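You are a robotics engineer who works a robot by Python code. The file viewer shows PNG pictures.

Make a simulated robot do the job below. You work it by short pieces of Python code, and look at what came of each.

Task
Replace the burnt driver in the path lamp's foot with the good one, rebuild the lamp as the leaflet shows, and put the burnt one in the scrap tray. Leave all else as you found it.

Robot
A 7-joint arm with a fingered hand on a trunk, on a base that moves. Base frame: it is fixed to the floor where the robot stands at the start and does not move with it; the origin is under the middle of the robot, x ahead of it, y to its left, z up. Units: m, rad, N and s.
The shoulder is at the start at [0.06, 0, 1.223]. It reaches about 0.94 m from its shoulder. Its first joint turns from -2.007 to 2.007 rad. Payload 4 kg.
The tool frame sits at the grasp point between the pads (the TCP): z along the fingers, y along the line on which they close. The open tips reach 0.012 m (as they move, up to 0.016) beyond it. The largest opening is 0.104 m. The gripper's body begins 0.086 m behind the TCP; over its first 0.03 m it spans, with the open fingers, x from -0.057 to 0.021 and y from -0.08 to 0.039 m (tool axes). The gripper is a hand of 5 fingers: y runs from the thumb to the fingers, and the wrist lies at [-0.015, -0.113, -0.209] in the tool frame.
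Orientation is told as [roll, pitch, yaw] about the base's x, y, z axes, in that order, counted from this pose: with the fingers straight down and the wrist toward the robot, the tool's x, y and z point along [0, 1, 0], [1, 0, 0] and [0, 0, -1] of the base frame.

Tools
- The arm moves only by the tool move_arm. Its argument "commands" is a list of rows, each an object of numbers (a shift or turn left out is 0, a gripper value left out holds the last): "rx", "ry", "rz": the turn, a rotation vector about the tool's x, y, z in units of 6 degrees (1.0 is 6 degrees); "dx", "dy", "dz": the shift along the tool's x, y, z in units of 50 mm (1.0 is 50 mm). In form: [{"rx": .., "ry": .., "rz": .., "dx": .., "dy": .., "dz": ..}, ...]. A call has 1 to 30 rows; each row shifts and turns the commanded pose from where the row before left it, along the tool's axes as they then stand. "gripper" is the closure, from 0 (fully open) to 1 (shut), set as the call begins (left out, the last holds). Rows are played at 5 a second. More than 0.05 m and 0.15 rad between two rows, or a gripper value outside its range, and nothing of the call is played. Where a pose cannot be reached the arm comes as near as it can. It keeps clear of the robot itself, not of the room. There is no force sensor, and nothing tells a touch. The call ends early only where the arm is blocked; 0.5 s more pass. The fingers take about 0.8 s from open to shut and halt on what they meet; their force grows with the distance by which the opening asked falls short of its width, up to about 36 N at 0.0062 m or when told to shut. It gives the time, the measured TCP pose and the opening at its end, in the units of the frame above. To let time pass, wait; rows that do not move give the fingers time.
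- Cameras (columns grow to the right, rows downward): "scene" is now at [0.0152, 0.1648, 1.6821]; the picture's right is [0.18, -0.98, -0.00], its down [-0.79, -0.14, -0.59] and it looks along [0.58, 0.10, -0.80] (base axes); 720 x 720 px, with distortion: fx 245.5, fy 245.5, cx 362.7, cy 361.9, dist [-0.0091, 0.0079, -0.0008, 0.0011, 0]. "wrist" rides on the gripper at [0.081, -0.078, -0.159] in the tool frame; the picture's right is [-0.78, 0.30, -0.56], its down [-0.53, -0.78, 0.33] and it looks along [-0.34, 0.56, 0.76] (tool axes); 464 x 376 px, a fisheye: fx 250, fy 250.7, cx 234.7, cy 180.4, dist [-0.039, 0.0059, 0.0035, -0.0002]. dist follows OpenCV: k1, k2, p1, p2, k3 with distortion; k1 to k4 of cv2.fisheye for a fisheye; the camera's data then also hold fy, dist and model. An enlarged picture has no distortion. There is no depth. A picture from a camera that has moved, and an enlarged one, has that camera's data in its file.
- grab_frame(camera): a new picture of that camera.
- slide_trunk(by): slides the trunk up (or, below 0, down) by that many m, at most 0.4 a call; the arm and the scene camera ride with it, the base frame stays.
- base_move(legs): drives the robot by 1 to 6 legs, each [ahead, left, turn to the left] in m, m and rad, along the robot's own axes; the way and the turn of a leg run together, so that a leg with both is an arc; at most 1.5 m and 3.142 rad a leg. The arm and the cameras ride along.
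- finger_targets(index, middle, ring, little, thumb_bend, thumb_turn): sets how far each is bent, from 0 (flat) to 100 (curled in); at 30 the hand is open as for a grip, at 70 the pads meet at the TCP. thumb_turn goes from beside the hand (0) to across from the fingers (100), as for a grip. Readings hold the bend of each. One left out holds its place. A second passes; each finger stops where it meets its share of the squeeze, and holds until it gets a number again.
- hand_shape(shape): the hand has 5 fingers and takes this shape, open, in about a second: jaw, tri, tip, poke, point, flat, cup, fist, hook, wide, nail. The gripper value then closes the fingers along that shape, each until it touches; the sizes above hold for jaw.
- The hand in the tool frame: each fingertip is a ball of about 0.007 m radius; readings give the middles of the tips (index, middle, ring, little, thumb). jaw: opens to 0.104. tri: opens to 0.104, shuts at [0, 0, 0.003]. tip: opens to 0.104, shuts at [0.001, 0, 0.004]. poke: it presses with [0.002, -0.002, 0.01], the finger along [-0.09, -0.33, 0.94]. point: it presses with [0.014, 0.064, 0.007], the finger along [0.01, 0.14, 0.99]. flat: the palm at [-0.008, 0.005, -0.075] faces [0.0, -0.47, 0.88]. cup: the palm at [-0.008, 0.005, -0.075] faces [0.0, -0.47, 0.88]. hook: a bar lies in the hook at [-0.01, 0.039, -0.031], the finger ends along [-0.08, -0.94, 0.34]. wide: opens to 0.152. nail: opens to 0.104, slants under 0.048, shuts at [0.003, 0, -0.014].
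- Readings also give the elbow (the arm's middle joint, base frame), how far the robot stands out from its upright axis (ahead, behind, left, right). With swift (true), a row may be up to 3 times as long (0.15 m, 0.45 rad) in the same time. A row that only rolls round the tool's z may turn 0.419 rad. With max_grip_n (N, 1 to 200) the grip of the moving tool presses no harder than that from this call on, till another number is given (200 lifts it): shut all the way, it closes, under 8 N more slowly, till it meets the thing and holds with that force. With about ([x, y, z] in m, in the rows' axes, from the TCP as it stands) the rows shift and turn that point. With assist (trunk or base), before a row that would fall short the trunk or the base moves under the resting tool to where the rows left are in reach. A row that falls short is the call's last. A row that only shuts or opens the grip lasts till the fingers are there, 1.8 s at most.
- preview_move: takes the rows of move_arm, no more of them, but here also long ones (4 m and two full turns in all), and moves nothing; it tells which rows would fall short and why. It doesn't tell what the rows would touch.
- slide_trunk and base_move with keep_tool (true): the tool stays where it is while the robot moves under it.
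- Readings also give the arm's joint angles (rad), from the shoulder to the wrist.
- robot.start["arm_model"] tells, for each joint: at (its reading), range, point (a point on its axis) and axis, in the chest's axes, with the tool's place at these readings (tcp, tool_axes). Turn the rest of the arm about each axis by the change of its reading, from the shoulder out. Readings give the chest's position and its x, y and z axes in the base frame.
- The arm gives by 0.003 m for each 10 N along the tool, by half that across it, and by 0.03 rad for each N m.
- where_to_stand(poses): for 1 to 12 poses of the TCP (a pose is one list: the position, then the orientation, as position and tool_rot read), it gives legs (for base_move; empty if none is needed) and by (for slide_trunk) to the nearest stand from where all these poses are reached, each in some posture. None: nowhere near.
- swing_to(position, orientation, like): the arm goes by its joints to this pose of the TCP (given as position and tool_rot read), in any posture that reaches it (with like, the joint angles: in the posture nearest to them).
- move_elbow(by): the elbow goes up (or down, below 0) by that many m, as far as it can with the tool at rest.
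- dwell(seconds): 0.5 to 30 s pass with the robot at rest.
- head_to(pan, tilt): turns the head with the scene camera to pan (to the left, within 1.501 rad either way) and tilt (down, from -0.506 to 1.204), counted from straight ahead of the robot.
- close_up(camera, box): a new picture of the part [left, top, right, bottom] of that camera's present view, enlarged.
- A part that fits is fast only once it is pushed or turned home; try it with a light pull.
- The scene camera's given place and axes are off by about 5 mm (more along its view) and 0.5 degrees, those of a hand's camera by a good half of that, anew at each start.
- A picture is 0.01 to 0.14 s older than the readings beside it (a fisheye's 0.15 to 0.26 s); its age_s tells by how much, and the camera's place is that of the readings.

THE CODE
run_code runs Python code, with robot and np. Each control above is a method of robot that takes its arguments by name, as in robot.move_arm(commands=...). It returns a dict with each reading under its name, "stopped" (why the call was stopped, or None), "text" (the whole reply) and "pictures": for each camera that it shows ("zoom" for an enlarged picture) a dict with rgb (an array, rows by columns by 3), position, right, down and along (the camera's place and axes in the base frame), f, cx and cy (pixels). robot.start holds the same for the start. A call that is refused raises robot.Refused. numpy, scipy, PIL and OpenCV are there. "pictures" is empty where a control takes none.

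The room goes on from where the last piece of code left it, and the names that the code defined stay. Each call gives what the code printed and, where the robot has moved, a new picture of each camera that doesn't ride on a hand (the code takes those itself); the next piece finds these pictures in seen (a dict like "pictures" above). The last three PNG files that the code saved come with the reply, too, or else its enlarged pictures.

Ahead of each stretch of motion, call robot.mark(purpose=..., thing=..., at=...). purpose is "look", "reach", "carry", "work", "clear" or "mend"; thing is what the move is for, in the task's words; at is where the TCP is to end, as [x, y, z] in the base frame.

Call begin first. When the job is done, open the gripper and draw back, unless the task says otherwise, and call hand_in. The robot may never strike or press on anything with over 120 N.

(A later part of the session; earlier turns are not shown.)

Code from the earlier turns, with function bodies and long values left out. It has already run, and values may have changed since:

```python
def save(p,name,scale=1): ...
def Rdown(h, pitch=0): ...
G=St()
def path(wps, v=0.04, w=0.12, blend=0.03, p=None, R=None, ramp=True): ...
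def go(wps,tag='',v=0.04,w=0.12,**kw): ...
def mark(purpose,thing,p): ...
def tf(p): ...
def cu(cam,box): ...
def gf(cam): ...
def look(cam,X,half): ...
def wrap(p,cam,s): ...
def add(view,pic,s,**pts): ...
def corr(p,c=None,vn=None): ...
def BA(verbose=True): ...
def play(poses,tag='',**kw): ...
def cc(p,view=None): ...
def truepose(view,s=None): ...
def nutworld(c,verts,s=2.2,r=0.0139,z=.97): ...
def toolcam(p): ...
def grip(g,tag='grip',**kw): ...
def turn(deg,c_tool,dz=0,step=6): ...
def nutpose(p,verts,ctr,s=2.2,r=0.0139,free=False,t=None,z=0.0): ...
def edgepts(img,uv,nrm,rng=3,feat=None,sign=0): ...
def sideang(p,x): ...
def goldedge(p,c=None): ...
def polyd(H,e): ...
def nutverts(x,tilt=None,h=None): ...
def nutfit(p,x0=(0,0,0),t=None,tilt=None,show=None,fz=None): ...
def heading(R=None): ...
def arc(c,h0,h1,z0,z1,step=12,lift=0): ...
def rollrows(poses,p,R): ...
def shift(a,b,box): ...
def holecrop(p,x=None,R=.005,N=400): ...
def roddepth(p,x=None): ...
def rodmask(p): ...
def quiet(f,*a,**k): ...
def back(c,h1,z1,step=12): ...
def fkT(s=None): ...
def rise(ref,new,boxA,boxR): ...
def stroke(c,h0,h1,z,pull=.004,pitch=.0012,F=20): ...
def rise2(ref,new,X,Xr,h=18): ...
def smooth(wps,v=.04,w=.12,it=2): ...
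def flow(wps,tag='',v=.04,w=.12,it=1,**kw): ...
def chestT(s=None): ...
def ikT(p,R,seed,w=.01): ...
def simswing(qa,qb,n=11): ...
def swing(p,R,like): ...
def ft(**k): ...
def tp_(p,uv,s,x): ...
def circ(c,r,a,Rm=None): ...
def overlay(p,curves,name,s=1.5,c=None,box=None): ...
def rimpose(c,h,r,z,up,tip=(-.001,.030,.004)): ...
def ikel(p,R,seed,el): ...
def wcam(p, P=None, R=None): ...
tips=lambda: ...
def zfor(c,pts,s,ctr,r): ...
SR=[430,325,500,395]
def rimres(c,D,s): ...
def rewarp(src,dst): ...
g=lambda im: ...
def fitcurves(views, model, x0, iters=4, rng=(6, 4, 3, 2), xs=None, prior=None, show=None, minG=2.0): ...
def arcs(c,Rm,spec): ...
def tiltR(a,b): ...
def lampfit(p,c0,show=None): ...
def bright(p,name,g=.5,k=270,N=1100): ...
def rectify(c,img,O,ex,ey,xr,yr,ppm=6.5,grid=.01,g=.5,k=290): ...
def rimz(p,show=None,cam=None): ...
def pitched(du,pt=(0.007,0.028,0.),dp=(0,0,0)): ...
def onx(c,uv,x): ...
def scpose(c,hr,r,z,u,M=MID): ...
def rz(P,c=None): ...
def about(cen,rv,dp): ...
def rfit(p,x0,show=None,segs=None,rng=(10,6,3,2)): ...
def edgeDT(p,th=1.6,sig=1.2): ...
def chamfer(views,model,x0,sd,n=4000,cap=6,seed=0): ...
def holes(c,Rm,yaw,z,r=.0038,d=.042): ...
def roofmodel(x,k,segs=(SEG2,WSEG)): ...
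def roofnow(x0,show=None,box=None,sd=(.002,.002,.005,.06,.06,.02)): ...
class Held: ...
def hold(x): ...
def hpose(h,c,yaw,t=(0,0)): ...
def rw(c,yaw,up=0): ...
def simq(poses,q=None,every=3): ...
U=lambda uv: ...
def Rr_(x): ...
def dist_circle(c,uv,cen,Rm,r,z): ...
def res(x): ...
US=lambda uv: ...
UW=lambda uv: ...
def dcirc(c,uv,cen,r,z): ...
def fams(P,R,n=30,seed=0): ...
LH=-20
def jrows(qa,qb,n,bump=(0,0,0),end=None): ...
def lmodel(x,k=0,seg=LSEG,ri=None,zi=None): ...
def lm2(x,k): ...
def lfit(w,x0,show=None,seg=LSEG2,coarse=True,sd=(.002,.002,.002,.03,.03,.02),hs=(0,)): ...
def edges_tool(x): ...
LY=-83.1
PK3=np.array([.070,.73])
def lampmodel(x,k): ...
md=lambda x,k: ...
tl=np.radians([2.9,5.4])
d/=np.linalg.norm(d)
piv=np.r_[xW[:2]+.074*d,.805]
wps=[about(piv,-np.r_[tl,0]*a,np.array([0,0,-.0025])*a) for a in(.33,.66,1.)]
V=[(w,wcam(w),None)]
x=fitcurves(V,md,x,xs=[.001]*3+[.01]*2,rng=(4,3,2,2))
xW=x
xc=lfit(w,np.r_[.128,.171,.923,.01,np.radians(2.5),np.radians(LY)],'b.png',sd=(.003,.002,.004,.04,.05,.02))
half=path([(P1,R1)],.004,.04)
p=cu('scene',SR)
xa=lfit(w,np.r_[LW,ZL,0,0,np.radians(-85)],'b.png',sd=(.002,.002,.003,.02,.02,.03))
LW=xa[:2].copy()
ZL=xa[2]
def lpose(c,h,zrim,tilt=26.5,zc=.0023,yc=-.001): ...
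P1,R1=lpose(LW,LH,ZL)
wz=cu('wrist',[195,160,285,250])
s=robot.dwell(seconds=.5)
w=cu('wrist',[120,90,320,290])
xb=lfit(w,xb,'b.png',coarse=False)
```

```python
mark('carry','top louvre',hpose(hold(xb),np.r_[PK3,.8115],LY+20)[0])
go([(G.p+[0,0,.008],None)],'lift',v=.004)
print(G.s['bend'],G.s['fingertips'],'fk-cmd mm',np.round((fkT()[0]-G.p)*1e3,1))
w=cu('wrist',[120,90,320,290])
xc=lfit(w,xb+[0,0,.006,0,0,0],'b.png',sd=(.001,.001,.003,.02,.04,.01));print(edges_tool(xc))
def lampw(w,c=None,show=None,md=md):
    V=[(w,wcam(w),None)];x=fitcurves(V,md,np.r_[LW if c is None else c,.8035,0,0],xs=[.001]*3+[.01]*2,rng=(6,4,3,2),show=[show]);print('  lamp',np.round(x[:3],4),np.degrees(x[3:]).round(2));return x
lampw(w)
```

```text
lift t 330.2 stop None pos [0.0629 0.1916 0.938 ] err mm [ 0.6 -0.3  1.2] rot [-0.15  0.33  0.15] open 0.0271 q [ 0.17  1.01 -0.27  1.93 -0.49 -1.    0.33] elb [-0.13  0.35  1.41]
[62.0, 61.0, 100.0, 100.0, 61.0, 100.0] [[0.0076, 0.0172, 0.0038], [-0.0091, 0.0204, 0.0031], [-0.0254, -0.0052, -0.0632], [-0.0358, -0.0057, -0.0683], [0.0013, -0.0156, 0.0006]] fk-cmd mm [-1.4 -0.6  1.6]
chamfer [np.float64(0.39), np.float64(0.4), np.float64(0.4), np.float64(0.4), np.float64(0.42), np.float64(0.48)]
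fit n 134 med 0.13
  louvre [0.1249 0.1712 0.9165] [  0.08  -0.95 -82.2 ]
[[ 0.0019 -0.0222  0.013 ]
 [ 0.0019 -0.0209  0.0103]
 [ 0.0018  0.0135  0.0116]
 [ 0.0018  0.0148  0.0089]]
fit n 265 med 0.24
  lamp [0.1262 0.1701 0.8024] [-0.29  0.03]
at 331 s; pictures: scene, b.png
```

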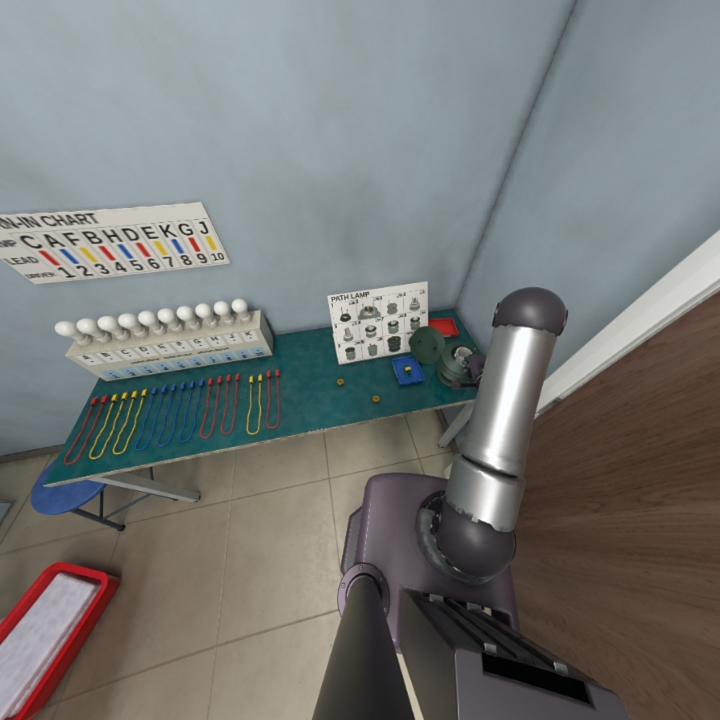

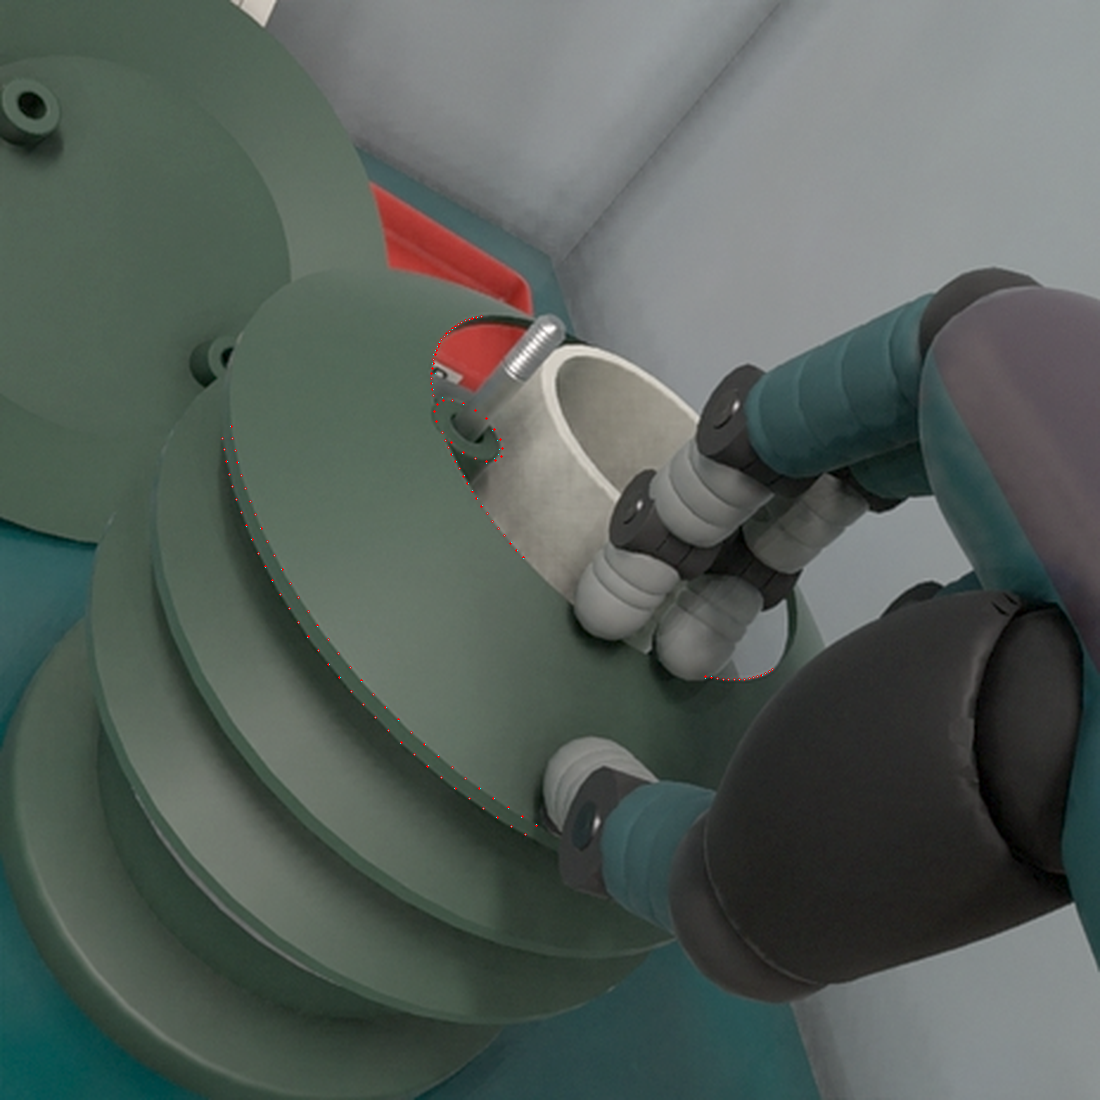

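```python
LW=np.array([.1238,.1705]);ZL=.9165
Po,Ro=lpose(LW,LH,ZL,27,-.010,.0065);Pc,Rc_=lpose(LW,LH,ZL,27,-.010,0.0)
mark('mend','top louvre',Pc)
print(Po-G.p)
go([(np.r_[Po[:2],G.p[2]+.001],Ro,.002),(Po,Ro,.006)],'deep',gripper=.58)
print(G.s['bend'],G.s['fingertips'],'fk-cmd mm',np.round((fkT()[0]-G.p)*1e3,1))
w=cu('wrist',[120,90,320,290]);wz=cu('wrist',[195,160,285,250]);bright(wz,'a.png',.6)
xa=lfit(w,np.r_[LW,ZL,0,0,np.radians(-83)],'b.png',sd=(.001,.001,.002,.02,.02,.01));print(edges_tool(xa));lampw(w)
```

```text
[-0.      0.0009 -0.0223]
deep t 332.9 stop None pos [0.0628 0.1933 0.9162] err mm [0.5 0.4 1.7] rot [-0.13  0.24  0.12] open 0.0429 q [ 0.18  1.08 -0.26  1.91 -0.46 -1.04  0.3 ] elb [-0.13  0.35  1.39]
[53.0, 53.0, 95.0, 96.0, 54.0, 100.0] [[0.0093, 0.0292, 0.0044], [-0.0092, 0.0288, 0.0044], [-0.025, -0.007, -0.0549], [-0.0371, -0.0077, -0.0608], [-0.0005, -0.0299, 0.0029]] fk-cmd mm [-1.1  0.5  1.5]
chamfer [np.float64(0.33), np.float64(0.33), np.float64(0.34), np.float64(0.34), np.float64(0.36), np.float64(0.5)]
fit n 134 med 0.1
  louvre [0.1247 0.1704 0.9162] [ -0.14  -0.48 -82.68]
[[ 0.0002 -0.0117 -0.0071]
 [ 0.0002 -0.0103 -0.0098]
 [ 0.0002  0.0241 -0.0079]
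 [ 0.0002  0.0254 -0.0106]]
fit n 221 med 0.22
  lamp [0.1252 0.1714 0.8059] [-0.19 -0.97]
at 333 s; pictures: scene, a.png, b.png
```

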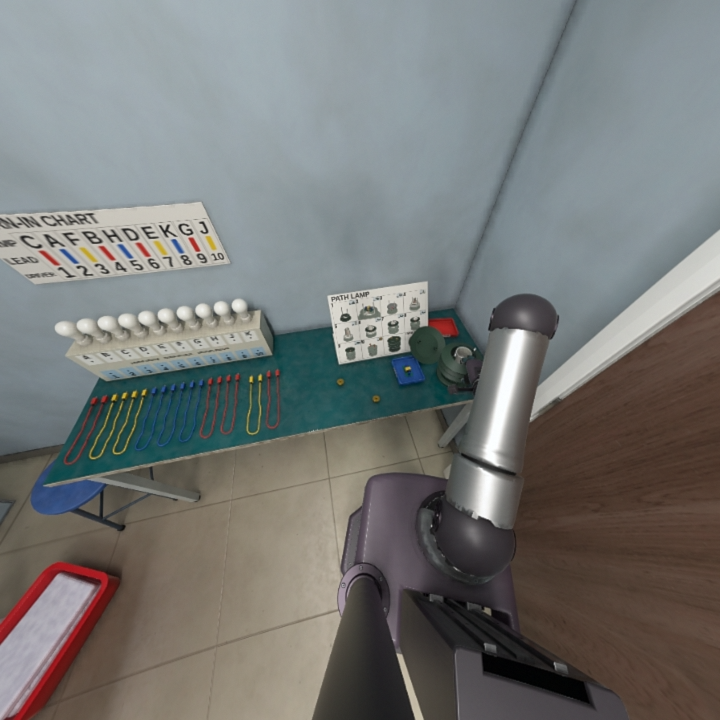

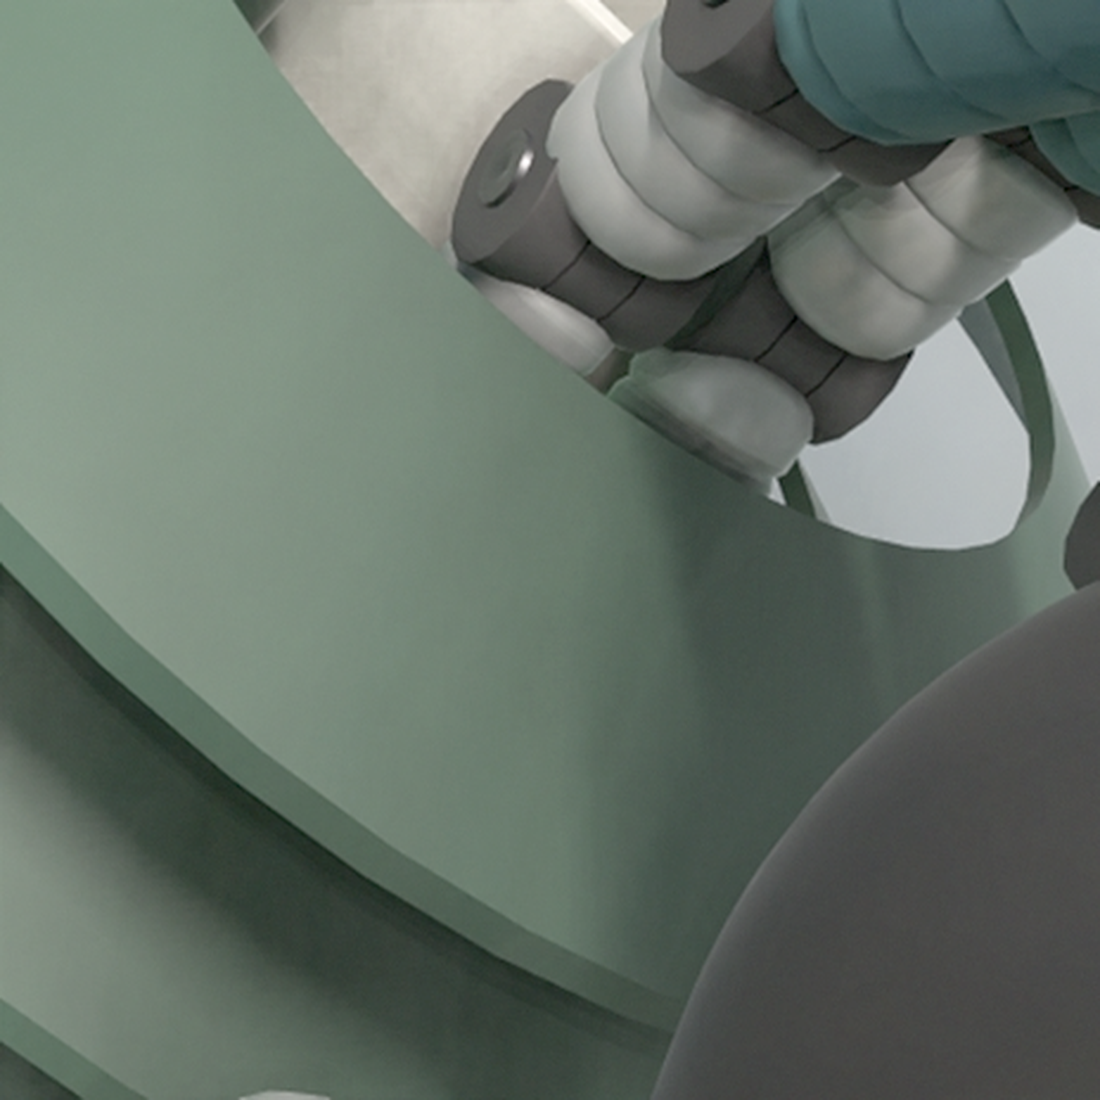

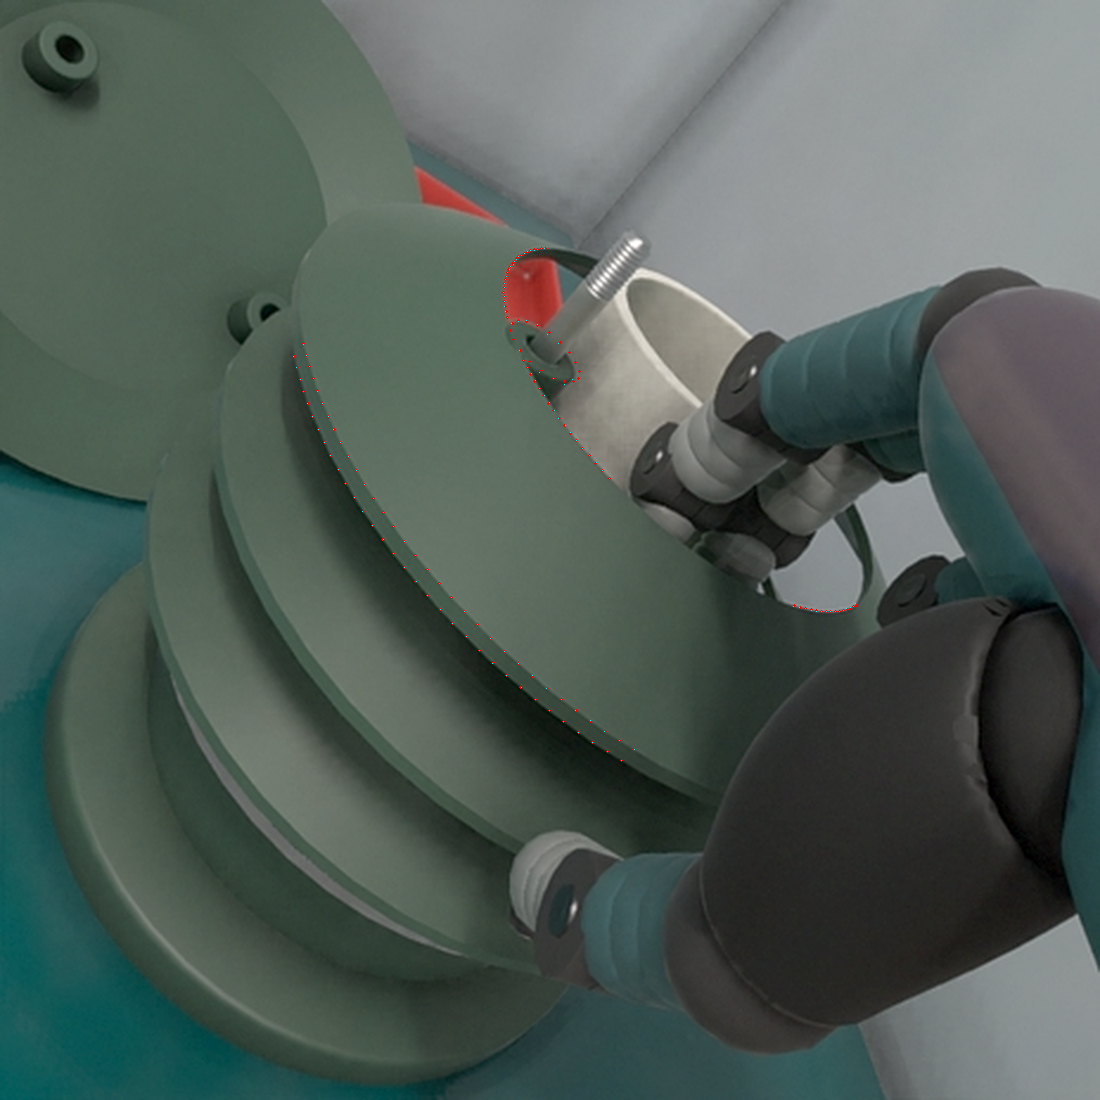

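```python
LW=xa[:2].copy();ZL=xa[2]
Pc,Rc_=lpose(LW,LH,ZL,27,-.0105,0.0)
go([(Pc,Rc_)],'centre',v=.004,gripper=.67,max_grip_n=9)
print(G.s['fingertips'])
grip(1.0)
w=cu('wrist',[120,90,320,290]);xb=lfit(w,xa,None,coarse=False);print(edges_tool(xb))
s=robot.dwell(seconds=.5);G.s=s;print(s['time_s'],s['bend'],s['fingertips'],s['opening'])
w=cu('wrist',[120,90,320,290]);wz=cu('wrist',[195,160,285,250]);bright(wz,'a.png',.6)
xb=lfit(w,xb,'b.png',sd=(.001,.001,.002,.02,.03,.01));print(edges_tool(xb));lampw(w)
```

```text
centre t 333.9 stop None pos [0.0694 0.1922 0.9181] err mm [0.5 1.5 1.4] rot [-0.03  0.21  0.11] open 0.0327 q [ 0.17  1.07 -0.25  1.89 -0.46 -1.02  0.31] elb [-0.13  0.34  1.39]
[[0.0086, 0.0246, 0.0041], [-0.0085, 0.0242, 0.0034], [-0.025, -0.0075, -0.057], [-0.0358, -0.008, -0.0628], [0.0001, -0.0243, 0.0026]]
grip t 335.3 stop None pos [0.0695 0.1922 0.9179] err mm [0.6 1.5 1.2] rot [-0.03  0.21  0.11] open 0.0193 q [ 0.17  1.07 -0.25  1.89 -0.46 -1.02  0.31] elb [-0.13  0.34  1.39]
   tips [[0.0089, 0.0181, 0.0039], [-0.0085, 0.01, 0.0044], [-0.0244, -0.0075, -0.0551], [-0.0359, -0.0078, -0.0623], [0.0005, -0.0215, 0.0033]] [61.0, 68.0, 95.0, 96.0, 61.0, 100.0]
fit n 132 med 0.14
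  louvre [0.1243 0.1698 0.9167] [ -0.22   0.54 -83.16]
[[-0.0007 -0.0182 -0.01  ]
 [-0.0006 -0.0168 -0.0127]
 [-0.0005  0.0175 -0.0103]
 [-0.0005  0.0189 -0.0129]]
335.8 [62.0, 69.0, 97.0, 98.0, 62.0, 100.0] [[0.0091, 0.017, 0.0037], [-0.0091, 0.0095, 0.0031], [-0.0258, -0.0072, -0.0597], [-0.0367, -0.0088, -0.0647], [-0.0003, -0.0171, 0.0028]] 0.0184
chamfer [np.float64(0.38), np.float64(0.38), np.float64(0.38), np.float64(0.38), np.float64(0.38), np.float64(0.39)]
fit n 135 med 0.16
  louvre [0.1243 0.1696 0.9169] [ -0.3    1.57 -83.09]
[[-0.0009 -0.0174 -0.0113]
 [-0.0008 -0.016  -0.0139]
 [-0.0006  0.0183 -0.011 ]
 [-0.0006  0.0197 -0.0136]]
fit n 210 med 0.49
  lamp [0.1287 0.1763 0.801 ] [ 2.77 -0.23]
at 336 s; pictures: scene, a.png, b.png
```

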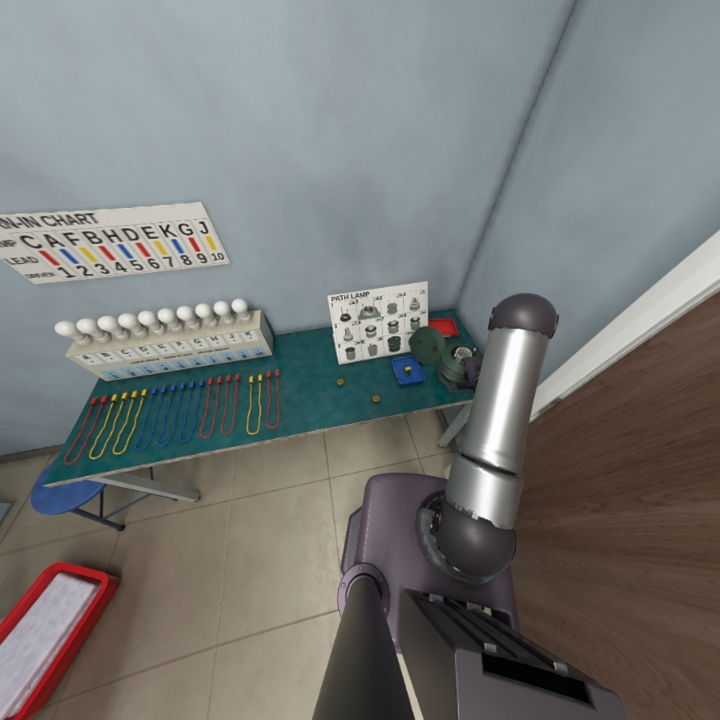

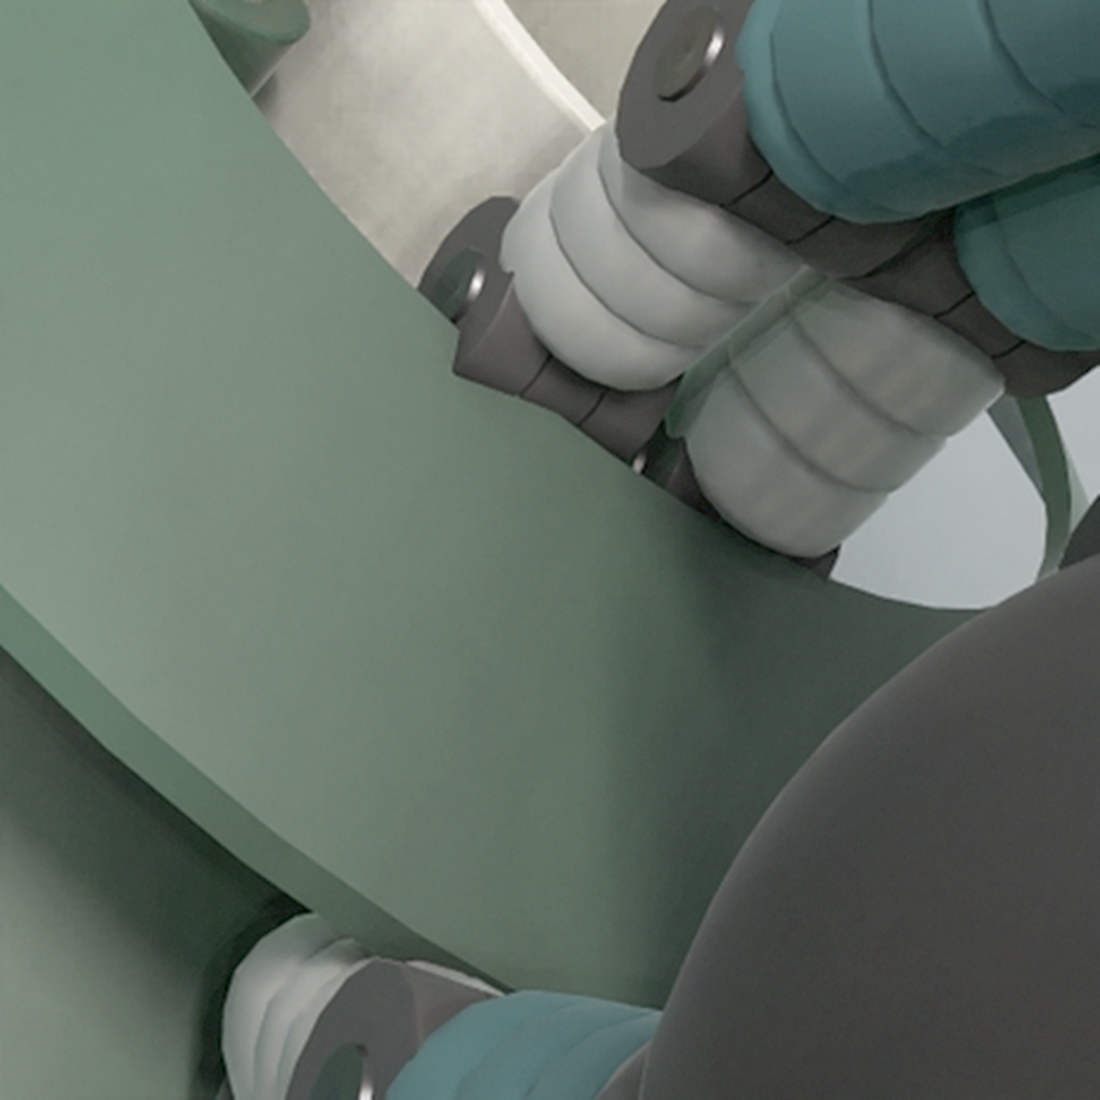

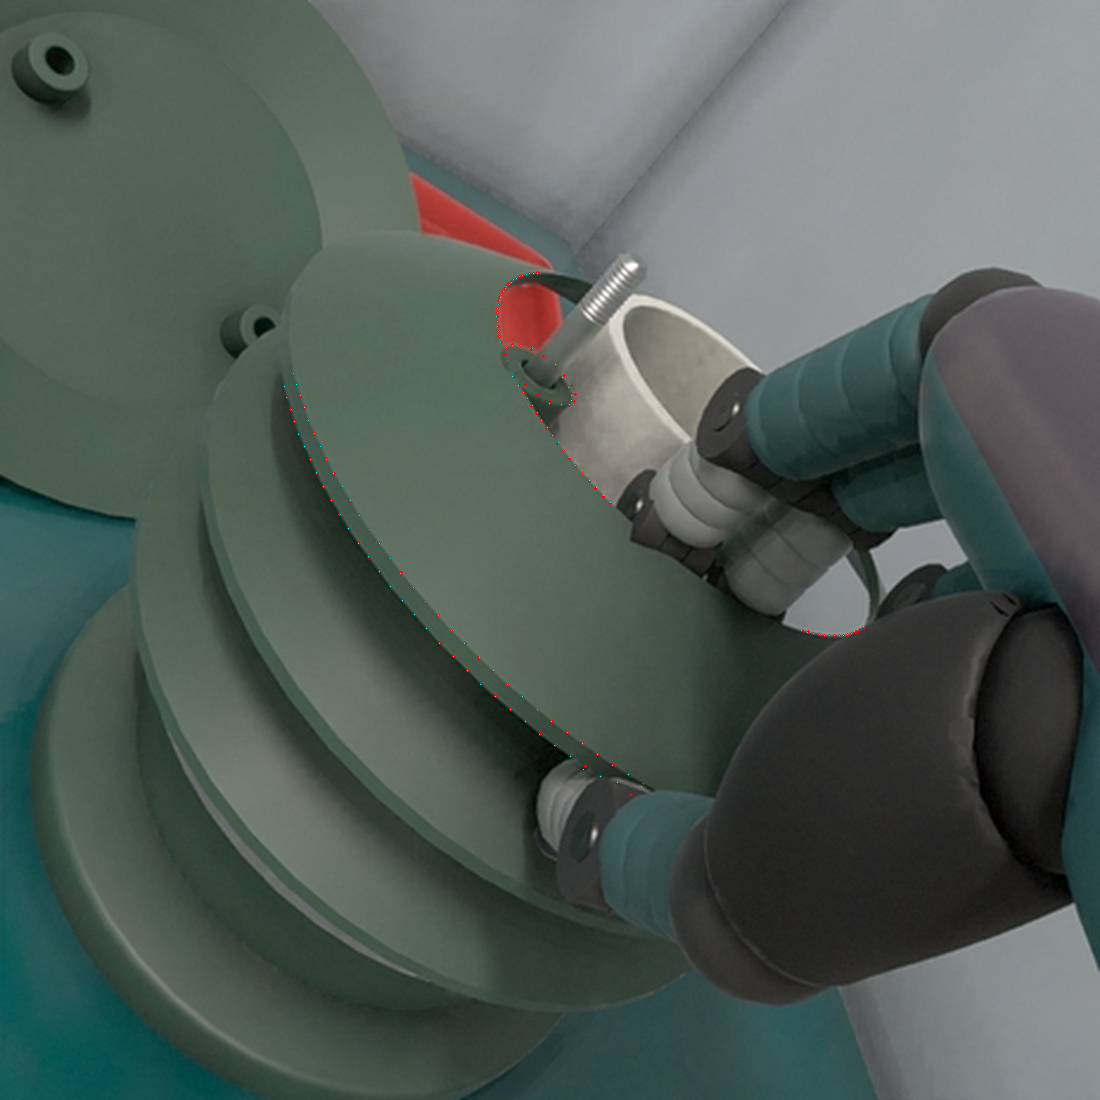

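```python
vlat=lambda h:np.array([-np.sin(np.radians(h)),np.cos(np.radians(h)),0])
mark('carry','top louvre',hpose(hold(xb),np.r_[PK3,.8115],LY+20)[0])
p1=about(xb[:3]+[0,0,.005],-np.radians(4)*vlat(LH),[0,0,.002])
p2=(p1[0]+[0,0,.005],p1[1])
go([p1,p2],'lift',v=.003,w=.035)
print(G.s['bend'],G.s['fingertips'],'fk-cmd mm',np.round((fkT()[0]-G.p)*1e3,1))
w=cu('wrist',[120,90,320,290]);p=cu('scene',SR)
xc=lfit(w,np.r_[LW,.922,0,-.01,xb[5]],'b.png',sd=(.001,.001,.003,.02,.04,.01));print(edges_tool(xc))
def lamps(p,c=(.126,.164),show=None):
    V=[(p,corr(p),None)];m=lambda x,k:lampmodel(x,0)[:4];x=fitcurves(V,m,np.r_[c,.797,-.01,0.01],xs=[.001]*3+[.01]*2,rng=(8,5,3,2),show=[show],prior=lambda x:[(x[2]-.797)*3e3]);print('  lamp(scene)',np.round(x[:3],4),np.degrees(x[3:]).round(2));return x
lamps(p,show='a.png')
```

```text
lift t 337.2 stop None pos [0.0705 0.1909 0.9182] err mm [ 1.1  0.4 -1.4] rot [0.01 0.31 0.05] open 0.0164 q [ 0.17  1.11 -0.26  1.9  -0.42 -1.13  0.29] elb [-0.12  0.34  1.38]
[64.0, 69.0, 100.0, 100.0, 63.0, 100.0] [[0.0089, 0.0164, 0.0032], [-0.0091, 0.0095, 0.0031], [-0.0256, -0.0039, -0.0663], [-0.0371, -0.006, -0.0702], [0.0012, -0.015, 0.0019]] fk-cmd mm [0.3 1.2 0.2]
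chamfer [np.float64(0.47), np.float64(0.48), np.float64(0.49), np.float64(0.5), np.float64(0.7), np.float64(0.9)]
fit n 126 med 0.1
  louvre [0.1223 0.1702 0.9199] [ -0.42   3.3  -83.29]
[[-0.001  -0.0176 -0.0158]
 [-0.0009 -0.016  -0.0183]
 [-0.0005  0.0179 -0.012 ]
 [-0.0005  0.0196 -0.0145]]
fit n 175 med 0.14
  lamp(scene) [0.1314 0.1662 0.797 ] [ 0.17 -0.24]
at 337 s; pictures: scene, b.png, a.png
```

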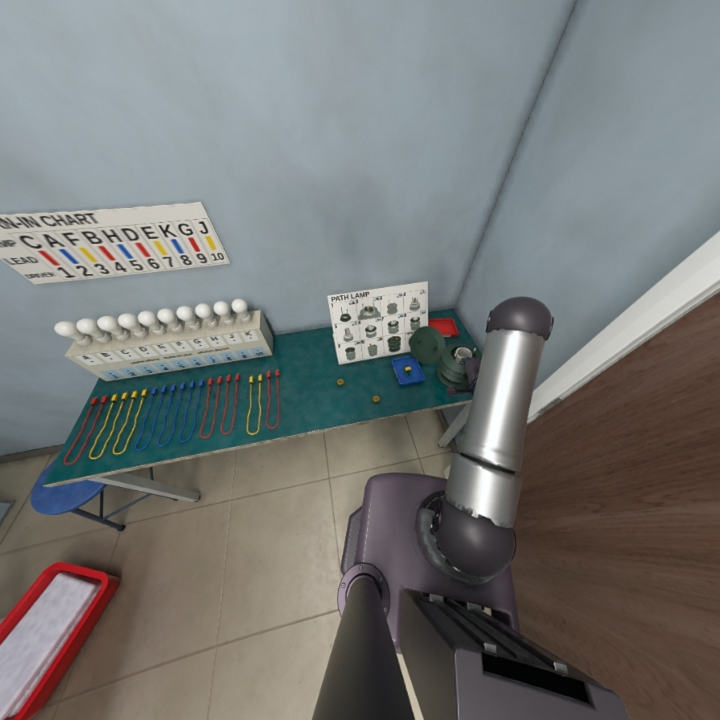

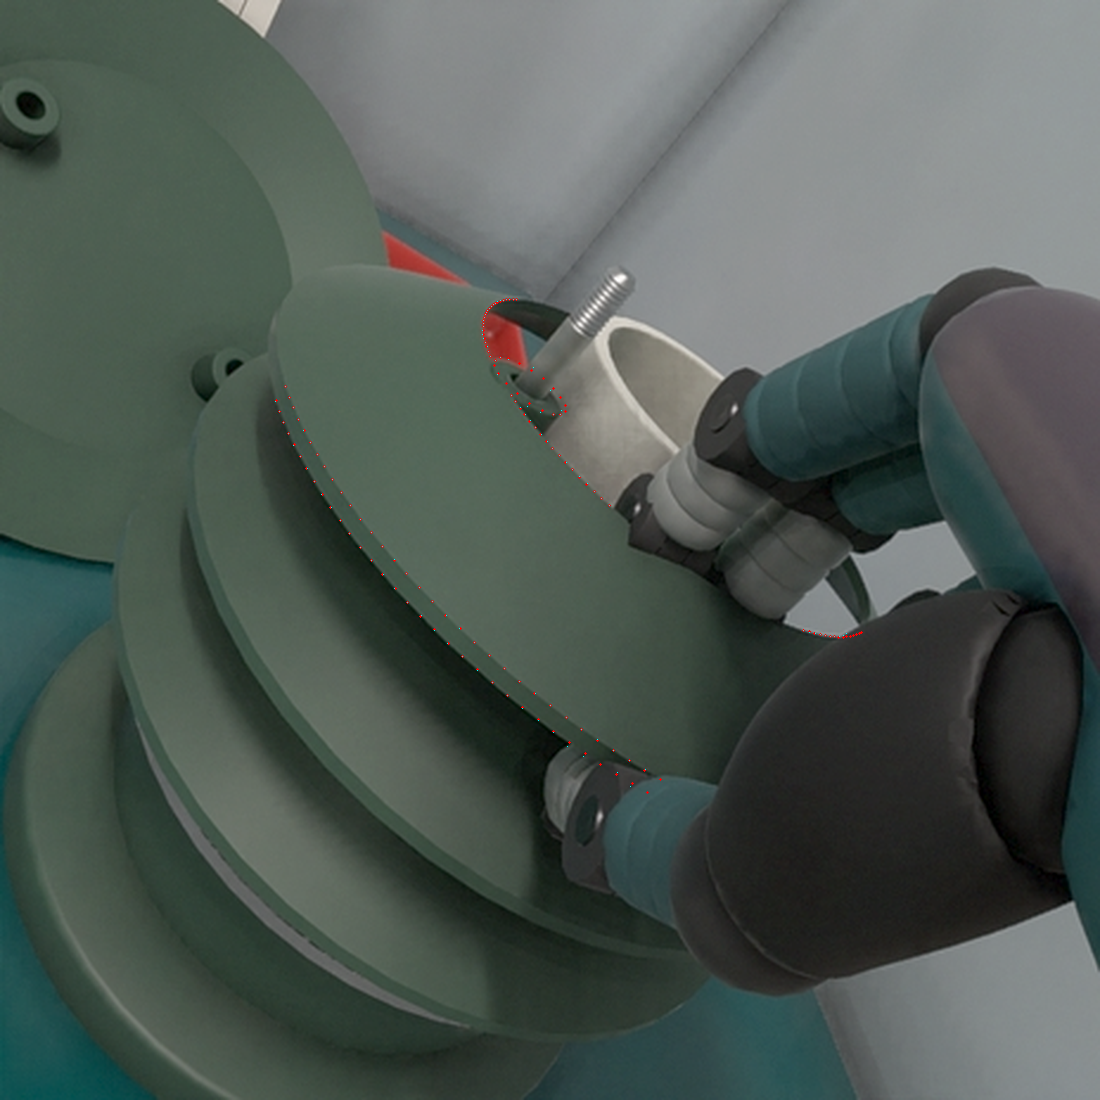

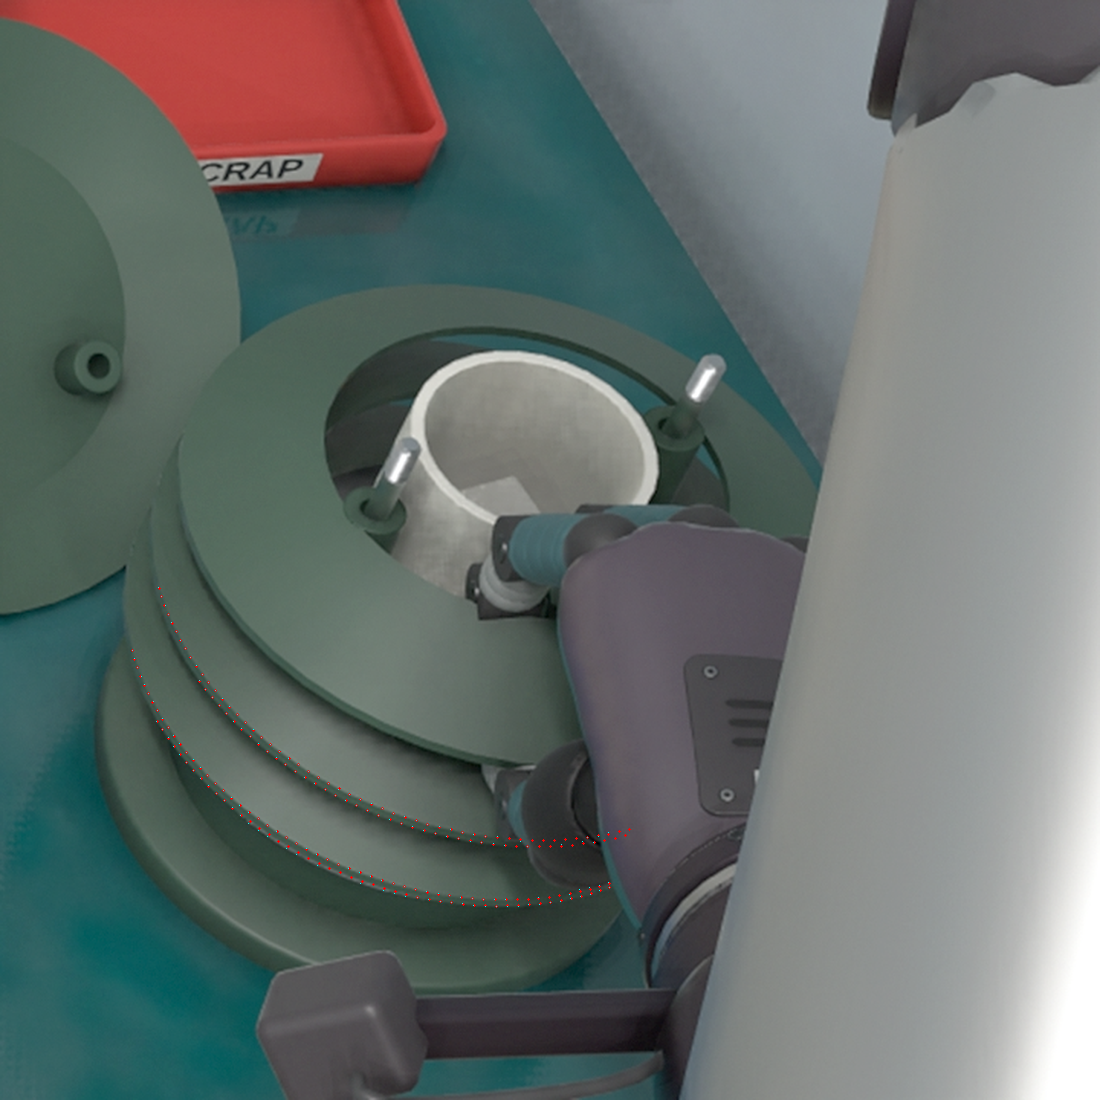

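```python
def upt(h,a): v=-a*vlat(h);return (v[0],v[1])
HL=hold(xc);LY=np.degrees(xc[5])
go([hpose(HL,np.r_[LW+[.0003,-.0003],.9215],-83.0,upt(LH,2.5))],'level',v=.003,w=.035)
print(G.s['bend'],G.s['fingertips'],'fk-cmd mm',np.round((fkT()[0]-G.p)*1e3,1),'hand tilt',np.degrees(np.arccos(-G.R[2,2])))
w=cu('wrist',[120,90,320,290]);p=cu('scene',SR)
xc=lfit(w,np.r_[LW,.921,0,0,xb[5]],'b.png',sd=(.001,.001,.003,.02,.04,.01));print(edges_tool(xc));lamps(p,(.1314,.1662))
wz=cu('wrist',[195,160,295,260]);bright(wz,'a.png',.6)
```

```text
level t 338.4 stop None pos [0.0715 0.1897 0.9162] err mm [-0.8 -0.4  0.4] rot [-0.12  0.42  0.06] open 0.0157 q [ 0.2   1.18 -0.24  1.88 -0.4  -1.27  0.27] elb [-0.12  0.33  1.36]
[64.0, 70.0, 100.0, 100.0, 63.0, 100.0] [[0.0081, 0.0162, 0.0029], [-0.0083, 0.0076, 0.0034], [-0.0256, -0.0039, -0.0663], [-0.0371, -0.006, -0.0702], [0.0002, -0.0142, 0.0016]] fk-cmd mm [-1.6  1.2  0.6] hand tilt 36.49040798441389
chamfer [np.float64(0.48), np.float64(0.48), np.float64(0.49), np.float64(0.49), np.float64(0.49), np.float64(0.5)]
fit n 125 med 0.14
  louvre [0.124  0.1702 0.9186] [  0.04   0.55 -81.96]
[[ 0.0002 -0.0177 -0.0175]
 [ 0.0003 -0.0159 -0.0199]
 [ 0.0001  0.0176 -0.0118]
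 [ 0.0002  0.0194 -0.0142]]
fit n 155 med 0.26
  lamp(scene) [0.1352 0.1664 0.797 ] [ 0.46 -3.02]
at 338 s; pictures: scene, b.png, a.png
```

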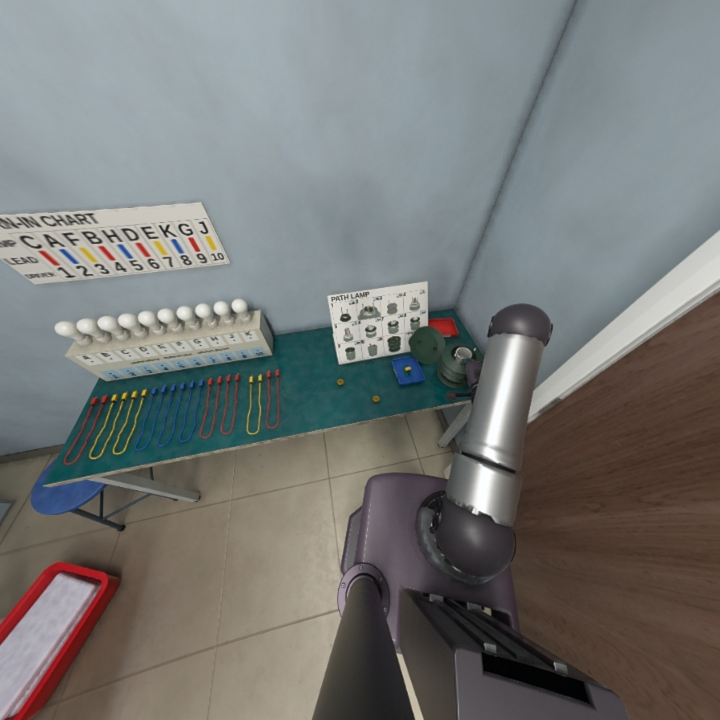

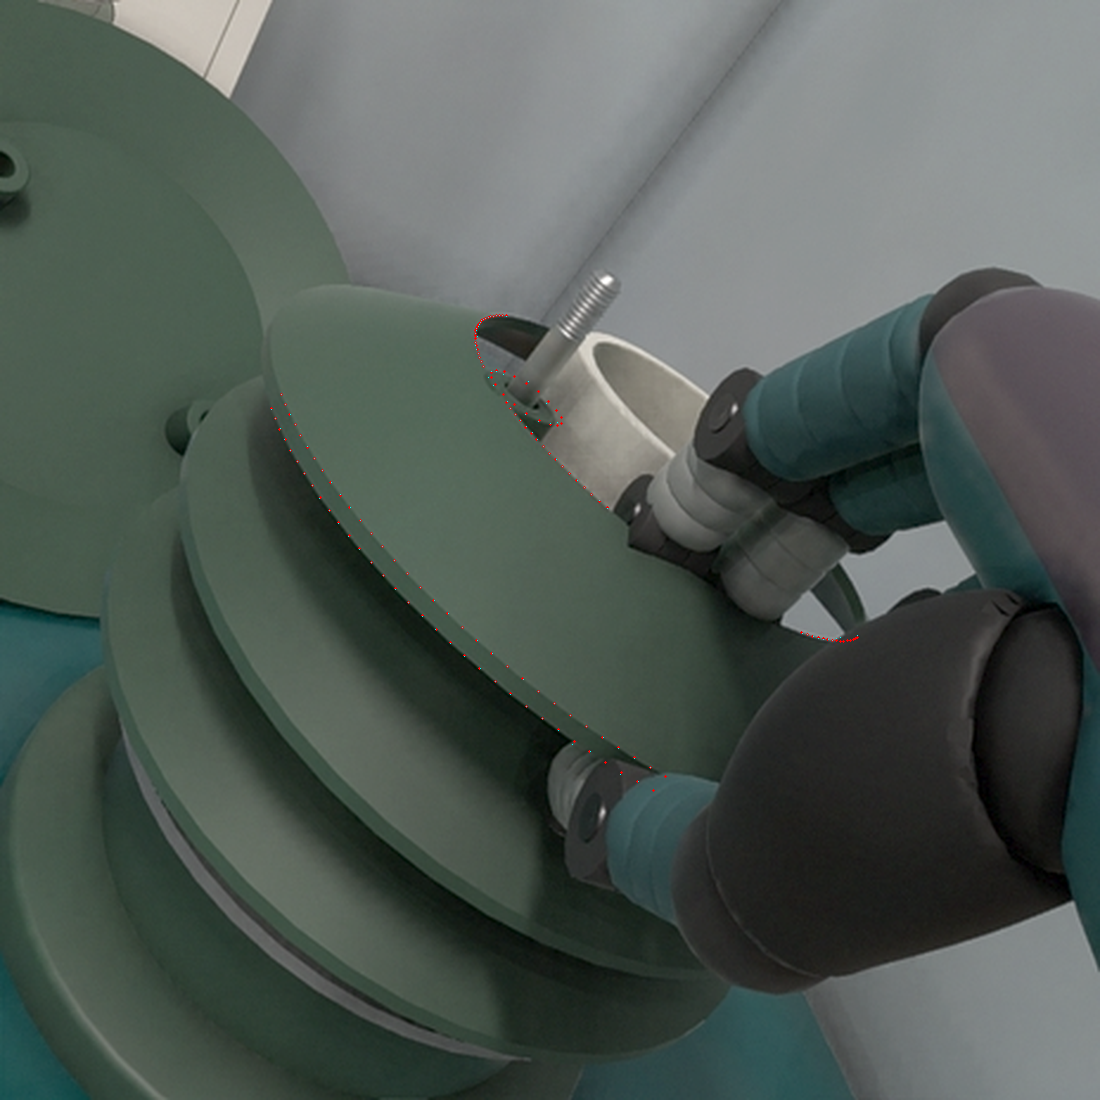

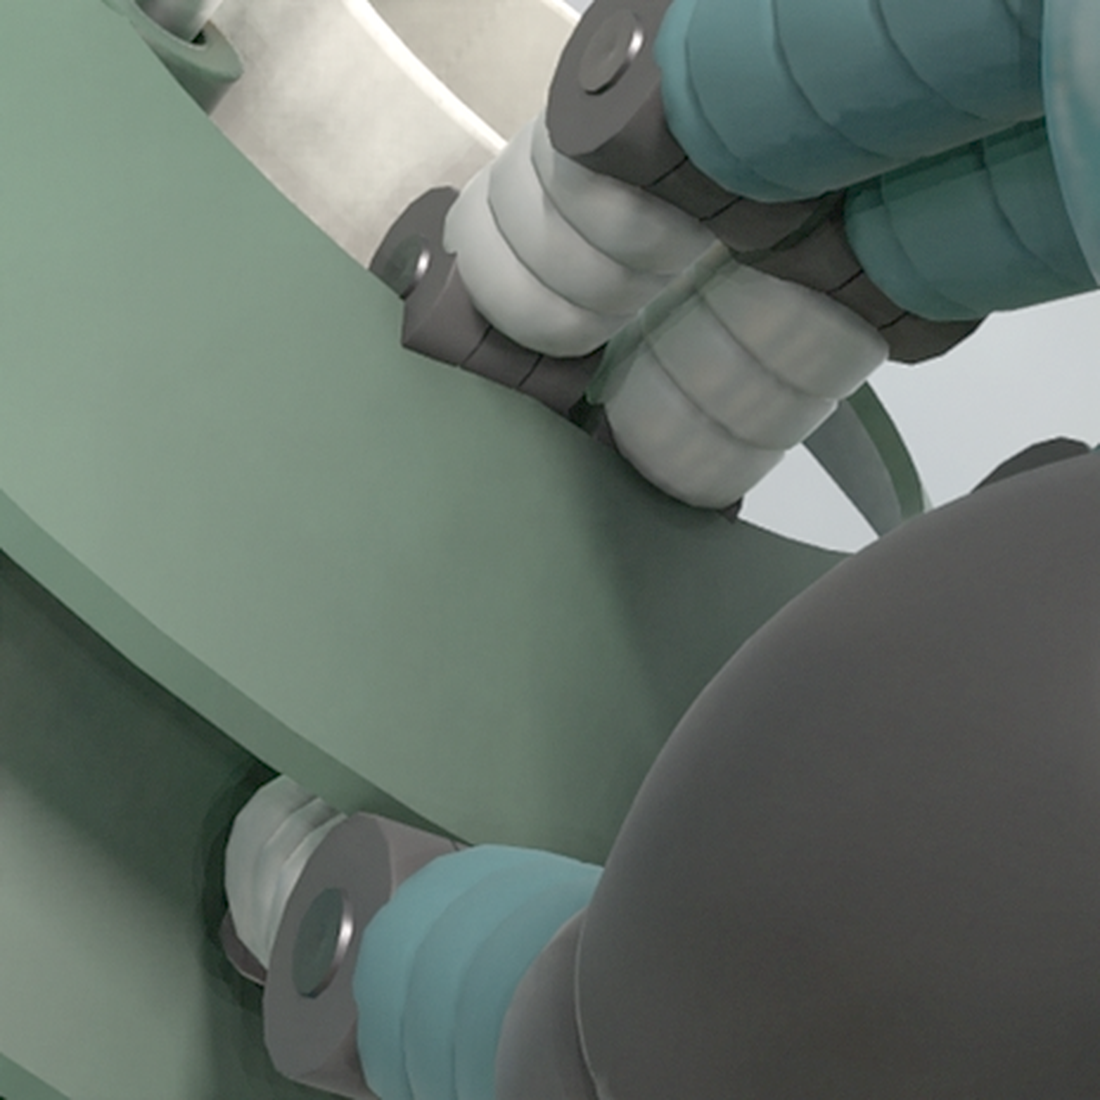

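```python
HL=hold(xc)
go([hpose(HL,np.r_[LW+[.0003,-.0003],.922],np.degrees(xc[5]),upt(LH,1.5)),hpose(HL,np.r_[LW+[.0003,-.0003],.930],np.degrees(xc[5]),upt(LH,1.5))],'lift',v=.004,w=.035)
print(G.s['bend'],G.s['fingertips'],'fk-cmd mm',np.round((fkT()[0]-G.p)*1e3,1),'hand tilt',np.degrees(np.arccos(-G.R[2,2])))
w=cu('wrist',[120,90,320,290]);p=cu('scene',SR)
xc=lfit(w,np.r_[LW,.928,0,0,xb[5]],'b.png',sd=(.001,.001,.003,.02,.04,.01));print(edges_tool(xc));lamps(p,(.1314,.1662))
```

```text
lift t 340.0 stop None pos [0.0731 0.1901 0.9258] err mm [-0.4  0.1  0.5] rot [-0.12  0.14 -0.14] open 0.0171 q [ 0.21  1.17 -0.23  1.89 -0.4  -1.31  0.26] elb [-0.12  0.33  1.36]
[65.0, 70.0, 100.0, 100.0, 63.0, 100.0] [[0.0083, 0.0156, 0.0025], [-0.0085, 0.0074, 0.0022], [-0.0256, -0.0039, -0.0663], [-0.0371, -0.006, -0.0702], [0.0002, -0.0142, 0.0016]] fk-cmd mm [-1.2  1.7  0.7] hand tilt 38.523191625041584
chamfer [np.float64(0.46), np.float64(0.46), np.float64(0.47), np.float64(0.47), np.float64(0.47), np.float64(0.51)]
fit n 125 med 0.11
  louvre [0.1238 0.1705 0.9285] [ -0.93   0.32 -80.31]
[[ 0.0005 -0.0184 -0.0187]
 [ 0.0006 -0.0166 -0.021 ]
 [ 0.0005  0.0167 -0.0121]
 [ 0.0007  0.0186 -0.0144]]
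fit n 171 med 0.12
  lamp(scene) [0.1314 0.1662 0.797 ] [ 0.14 -0.18]
at 340 s; pictures: scene, b.png
```

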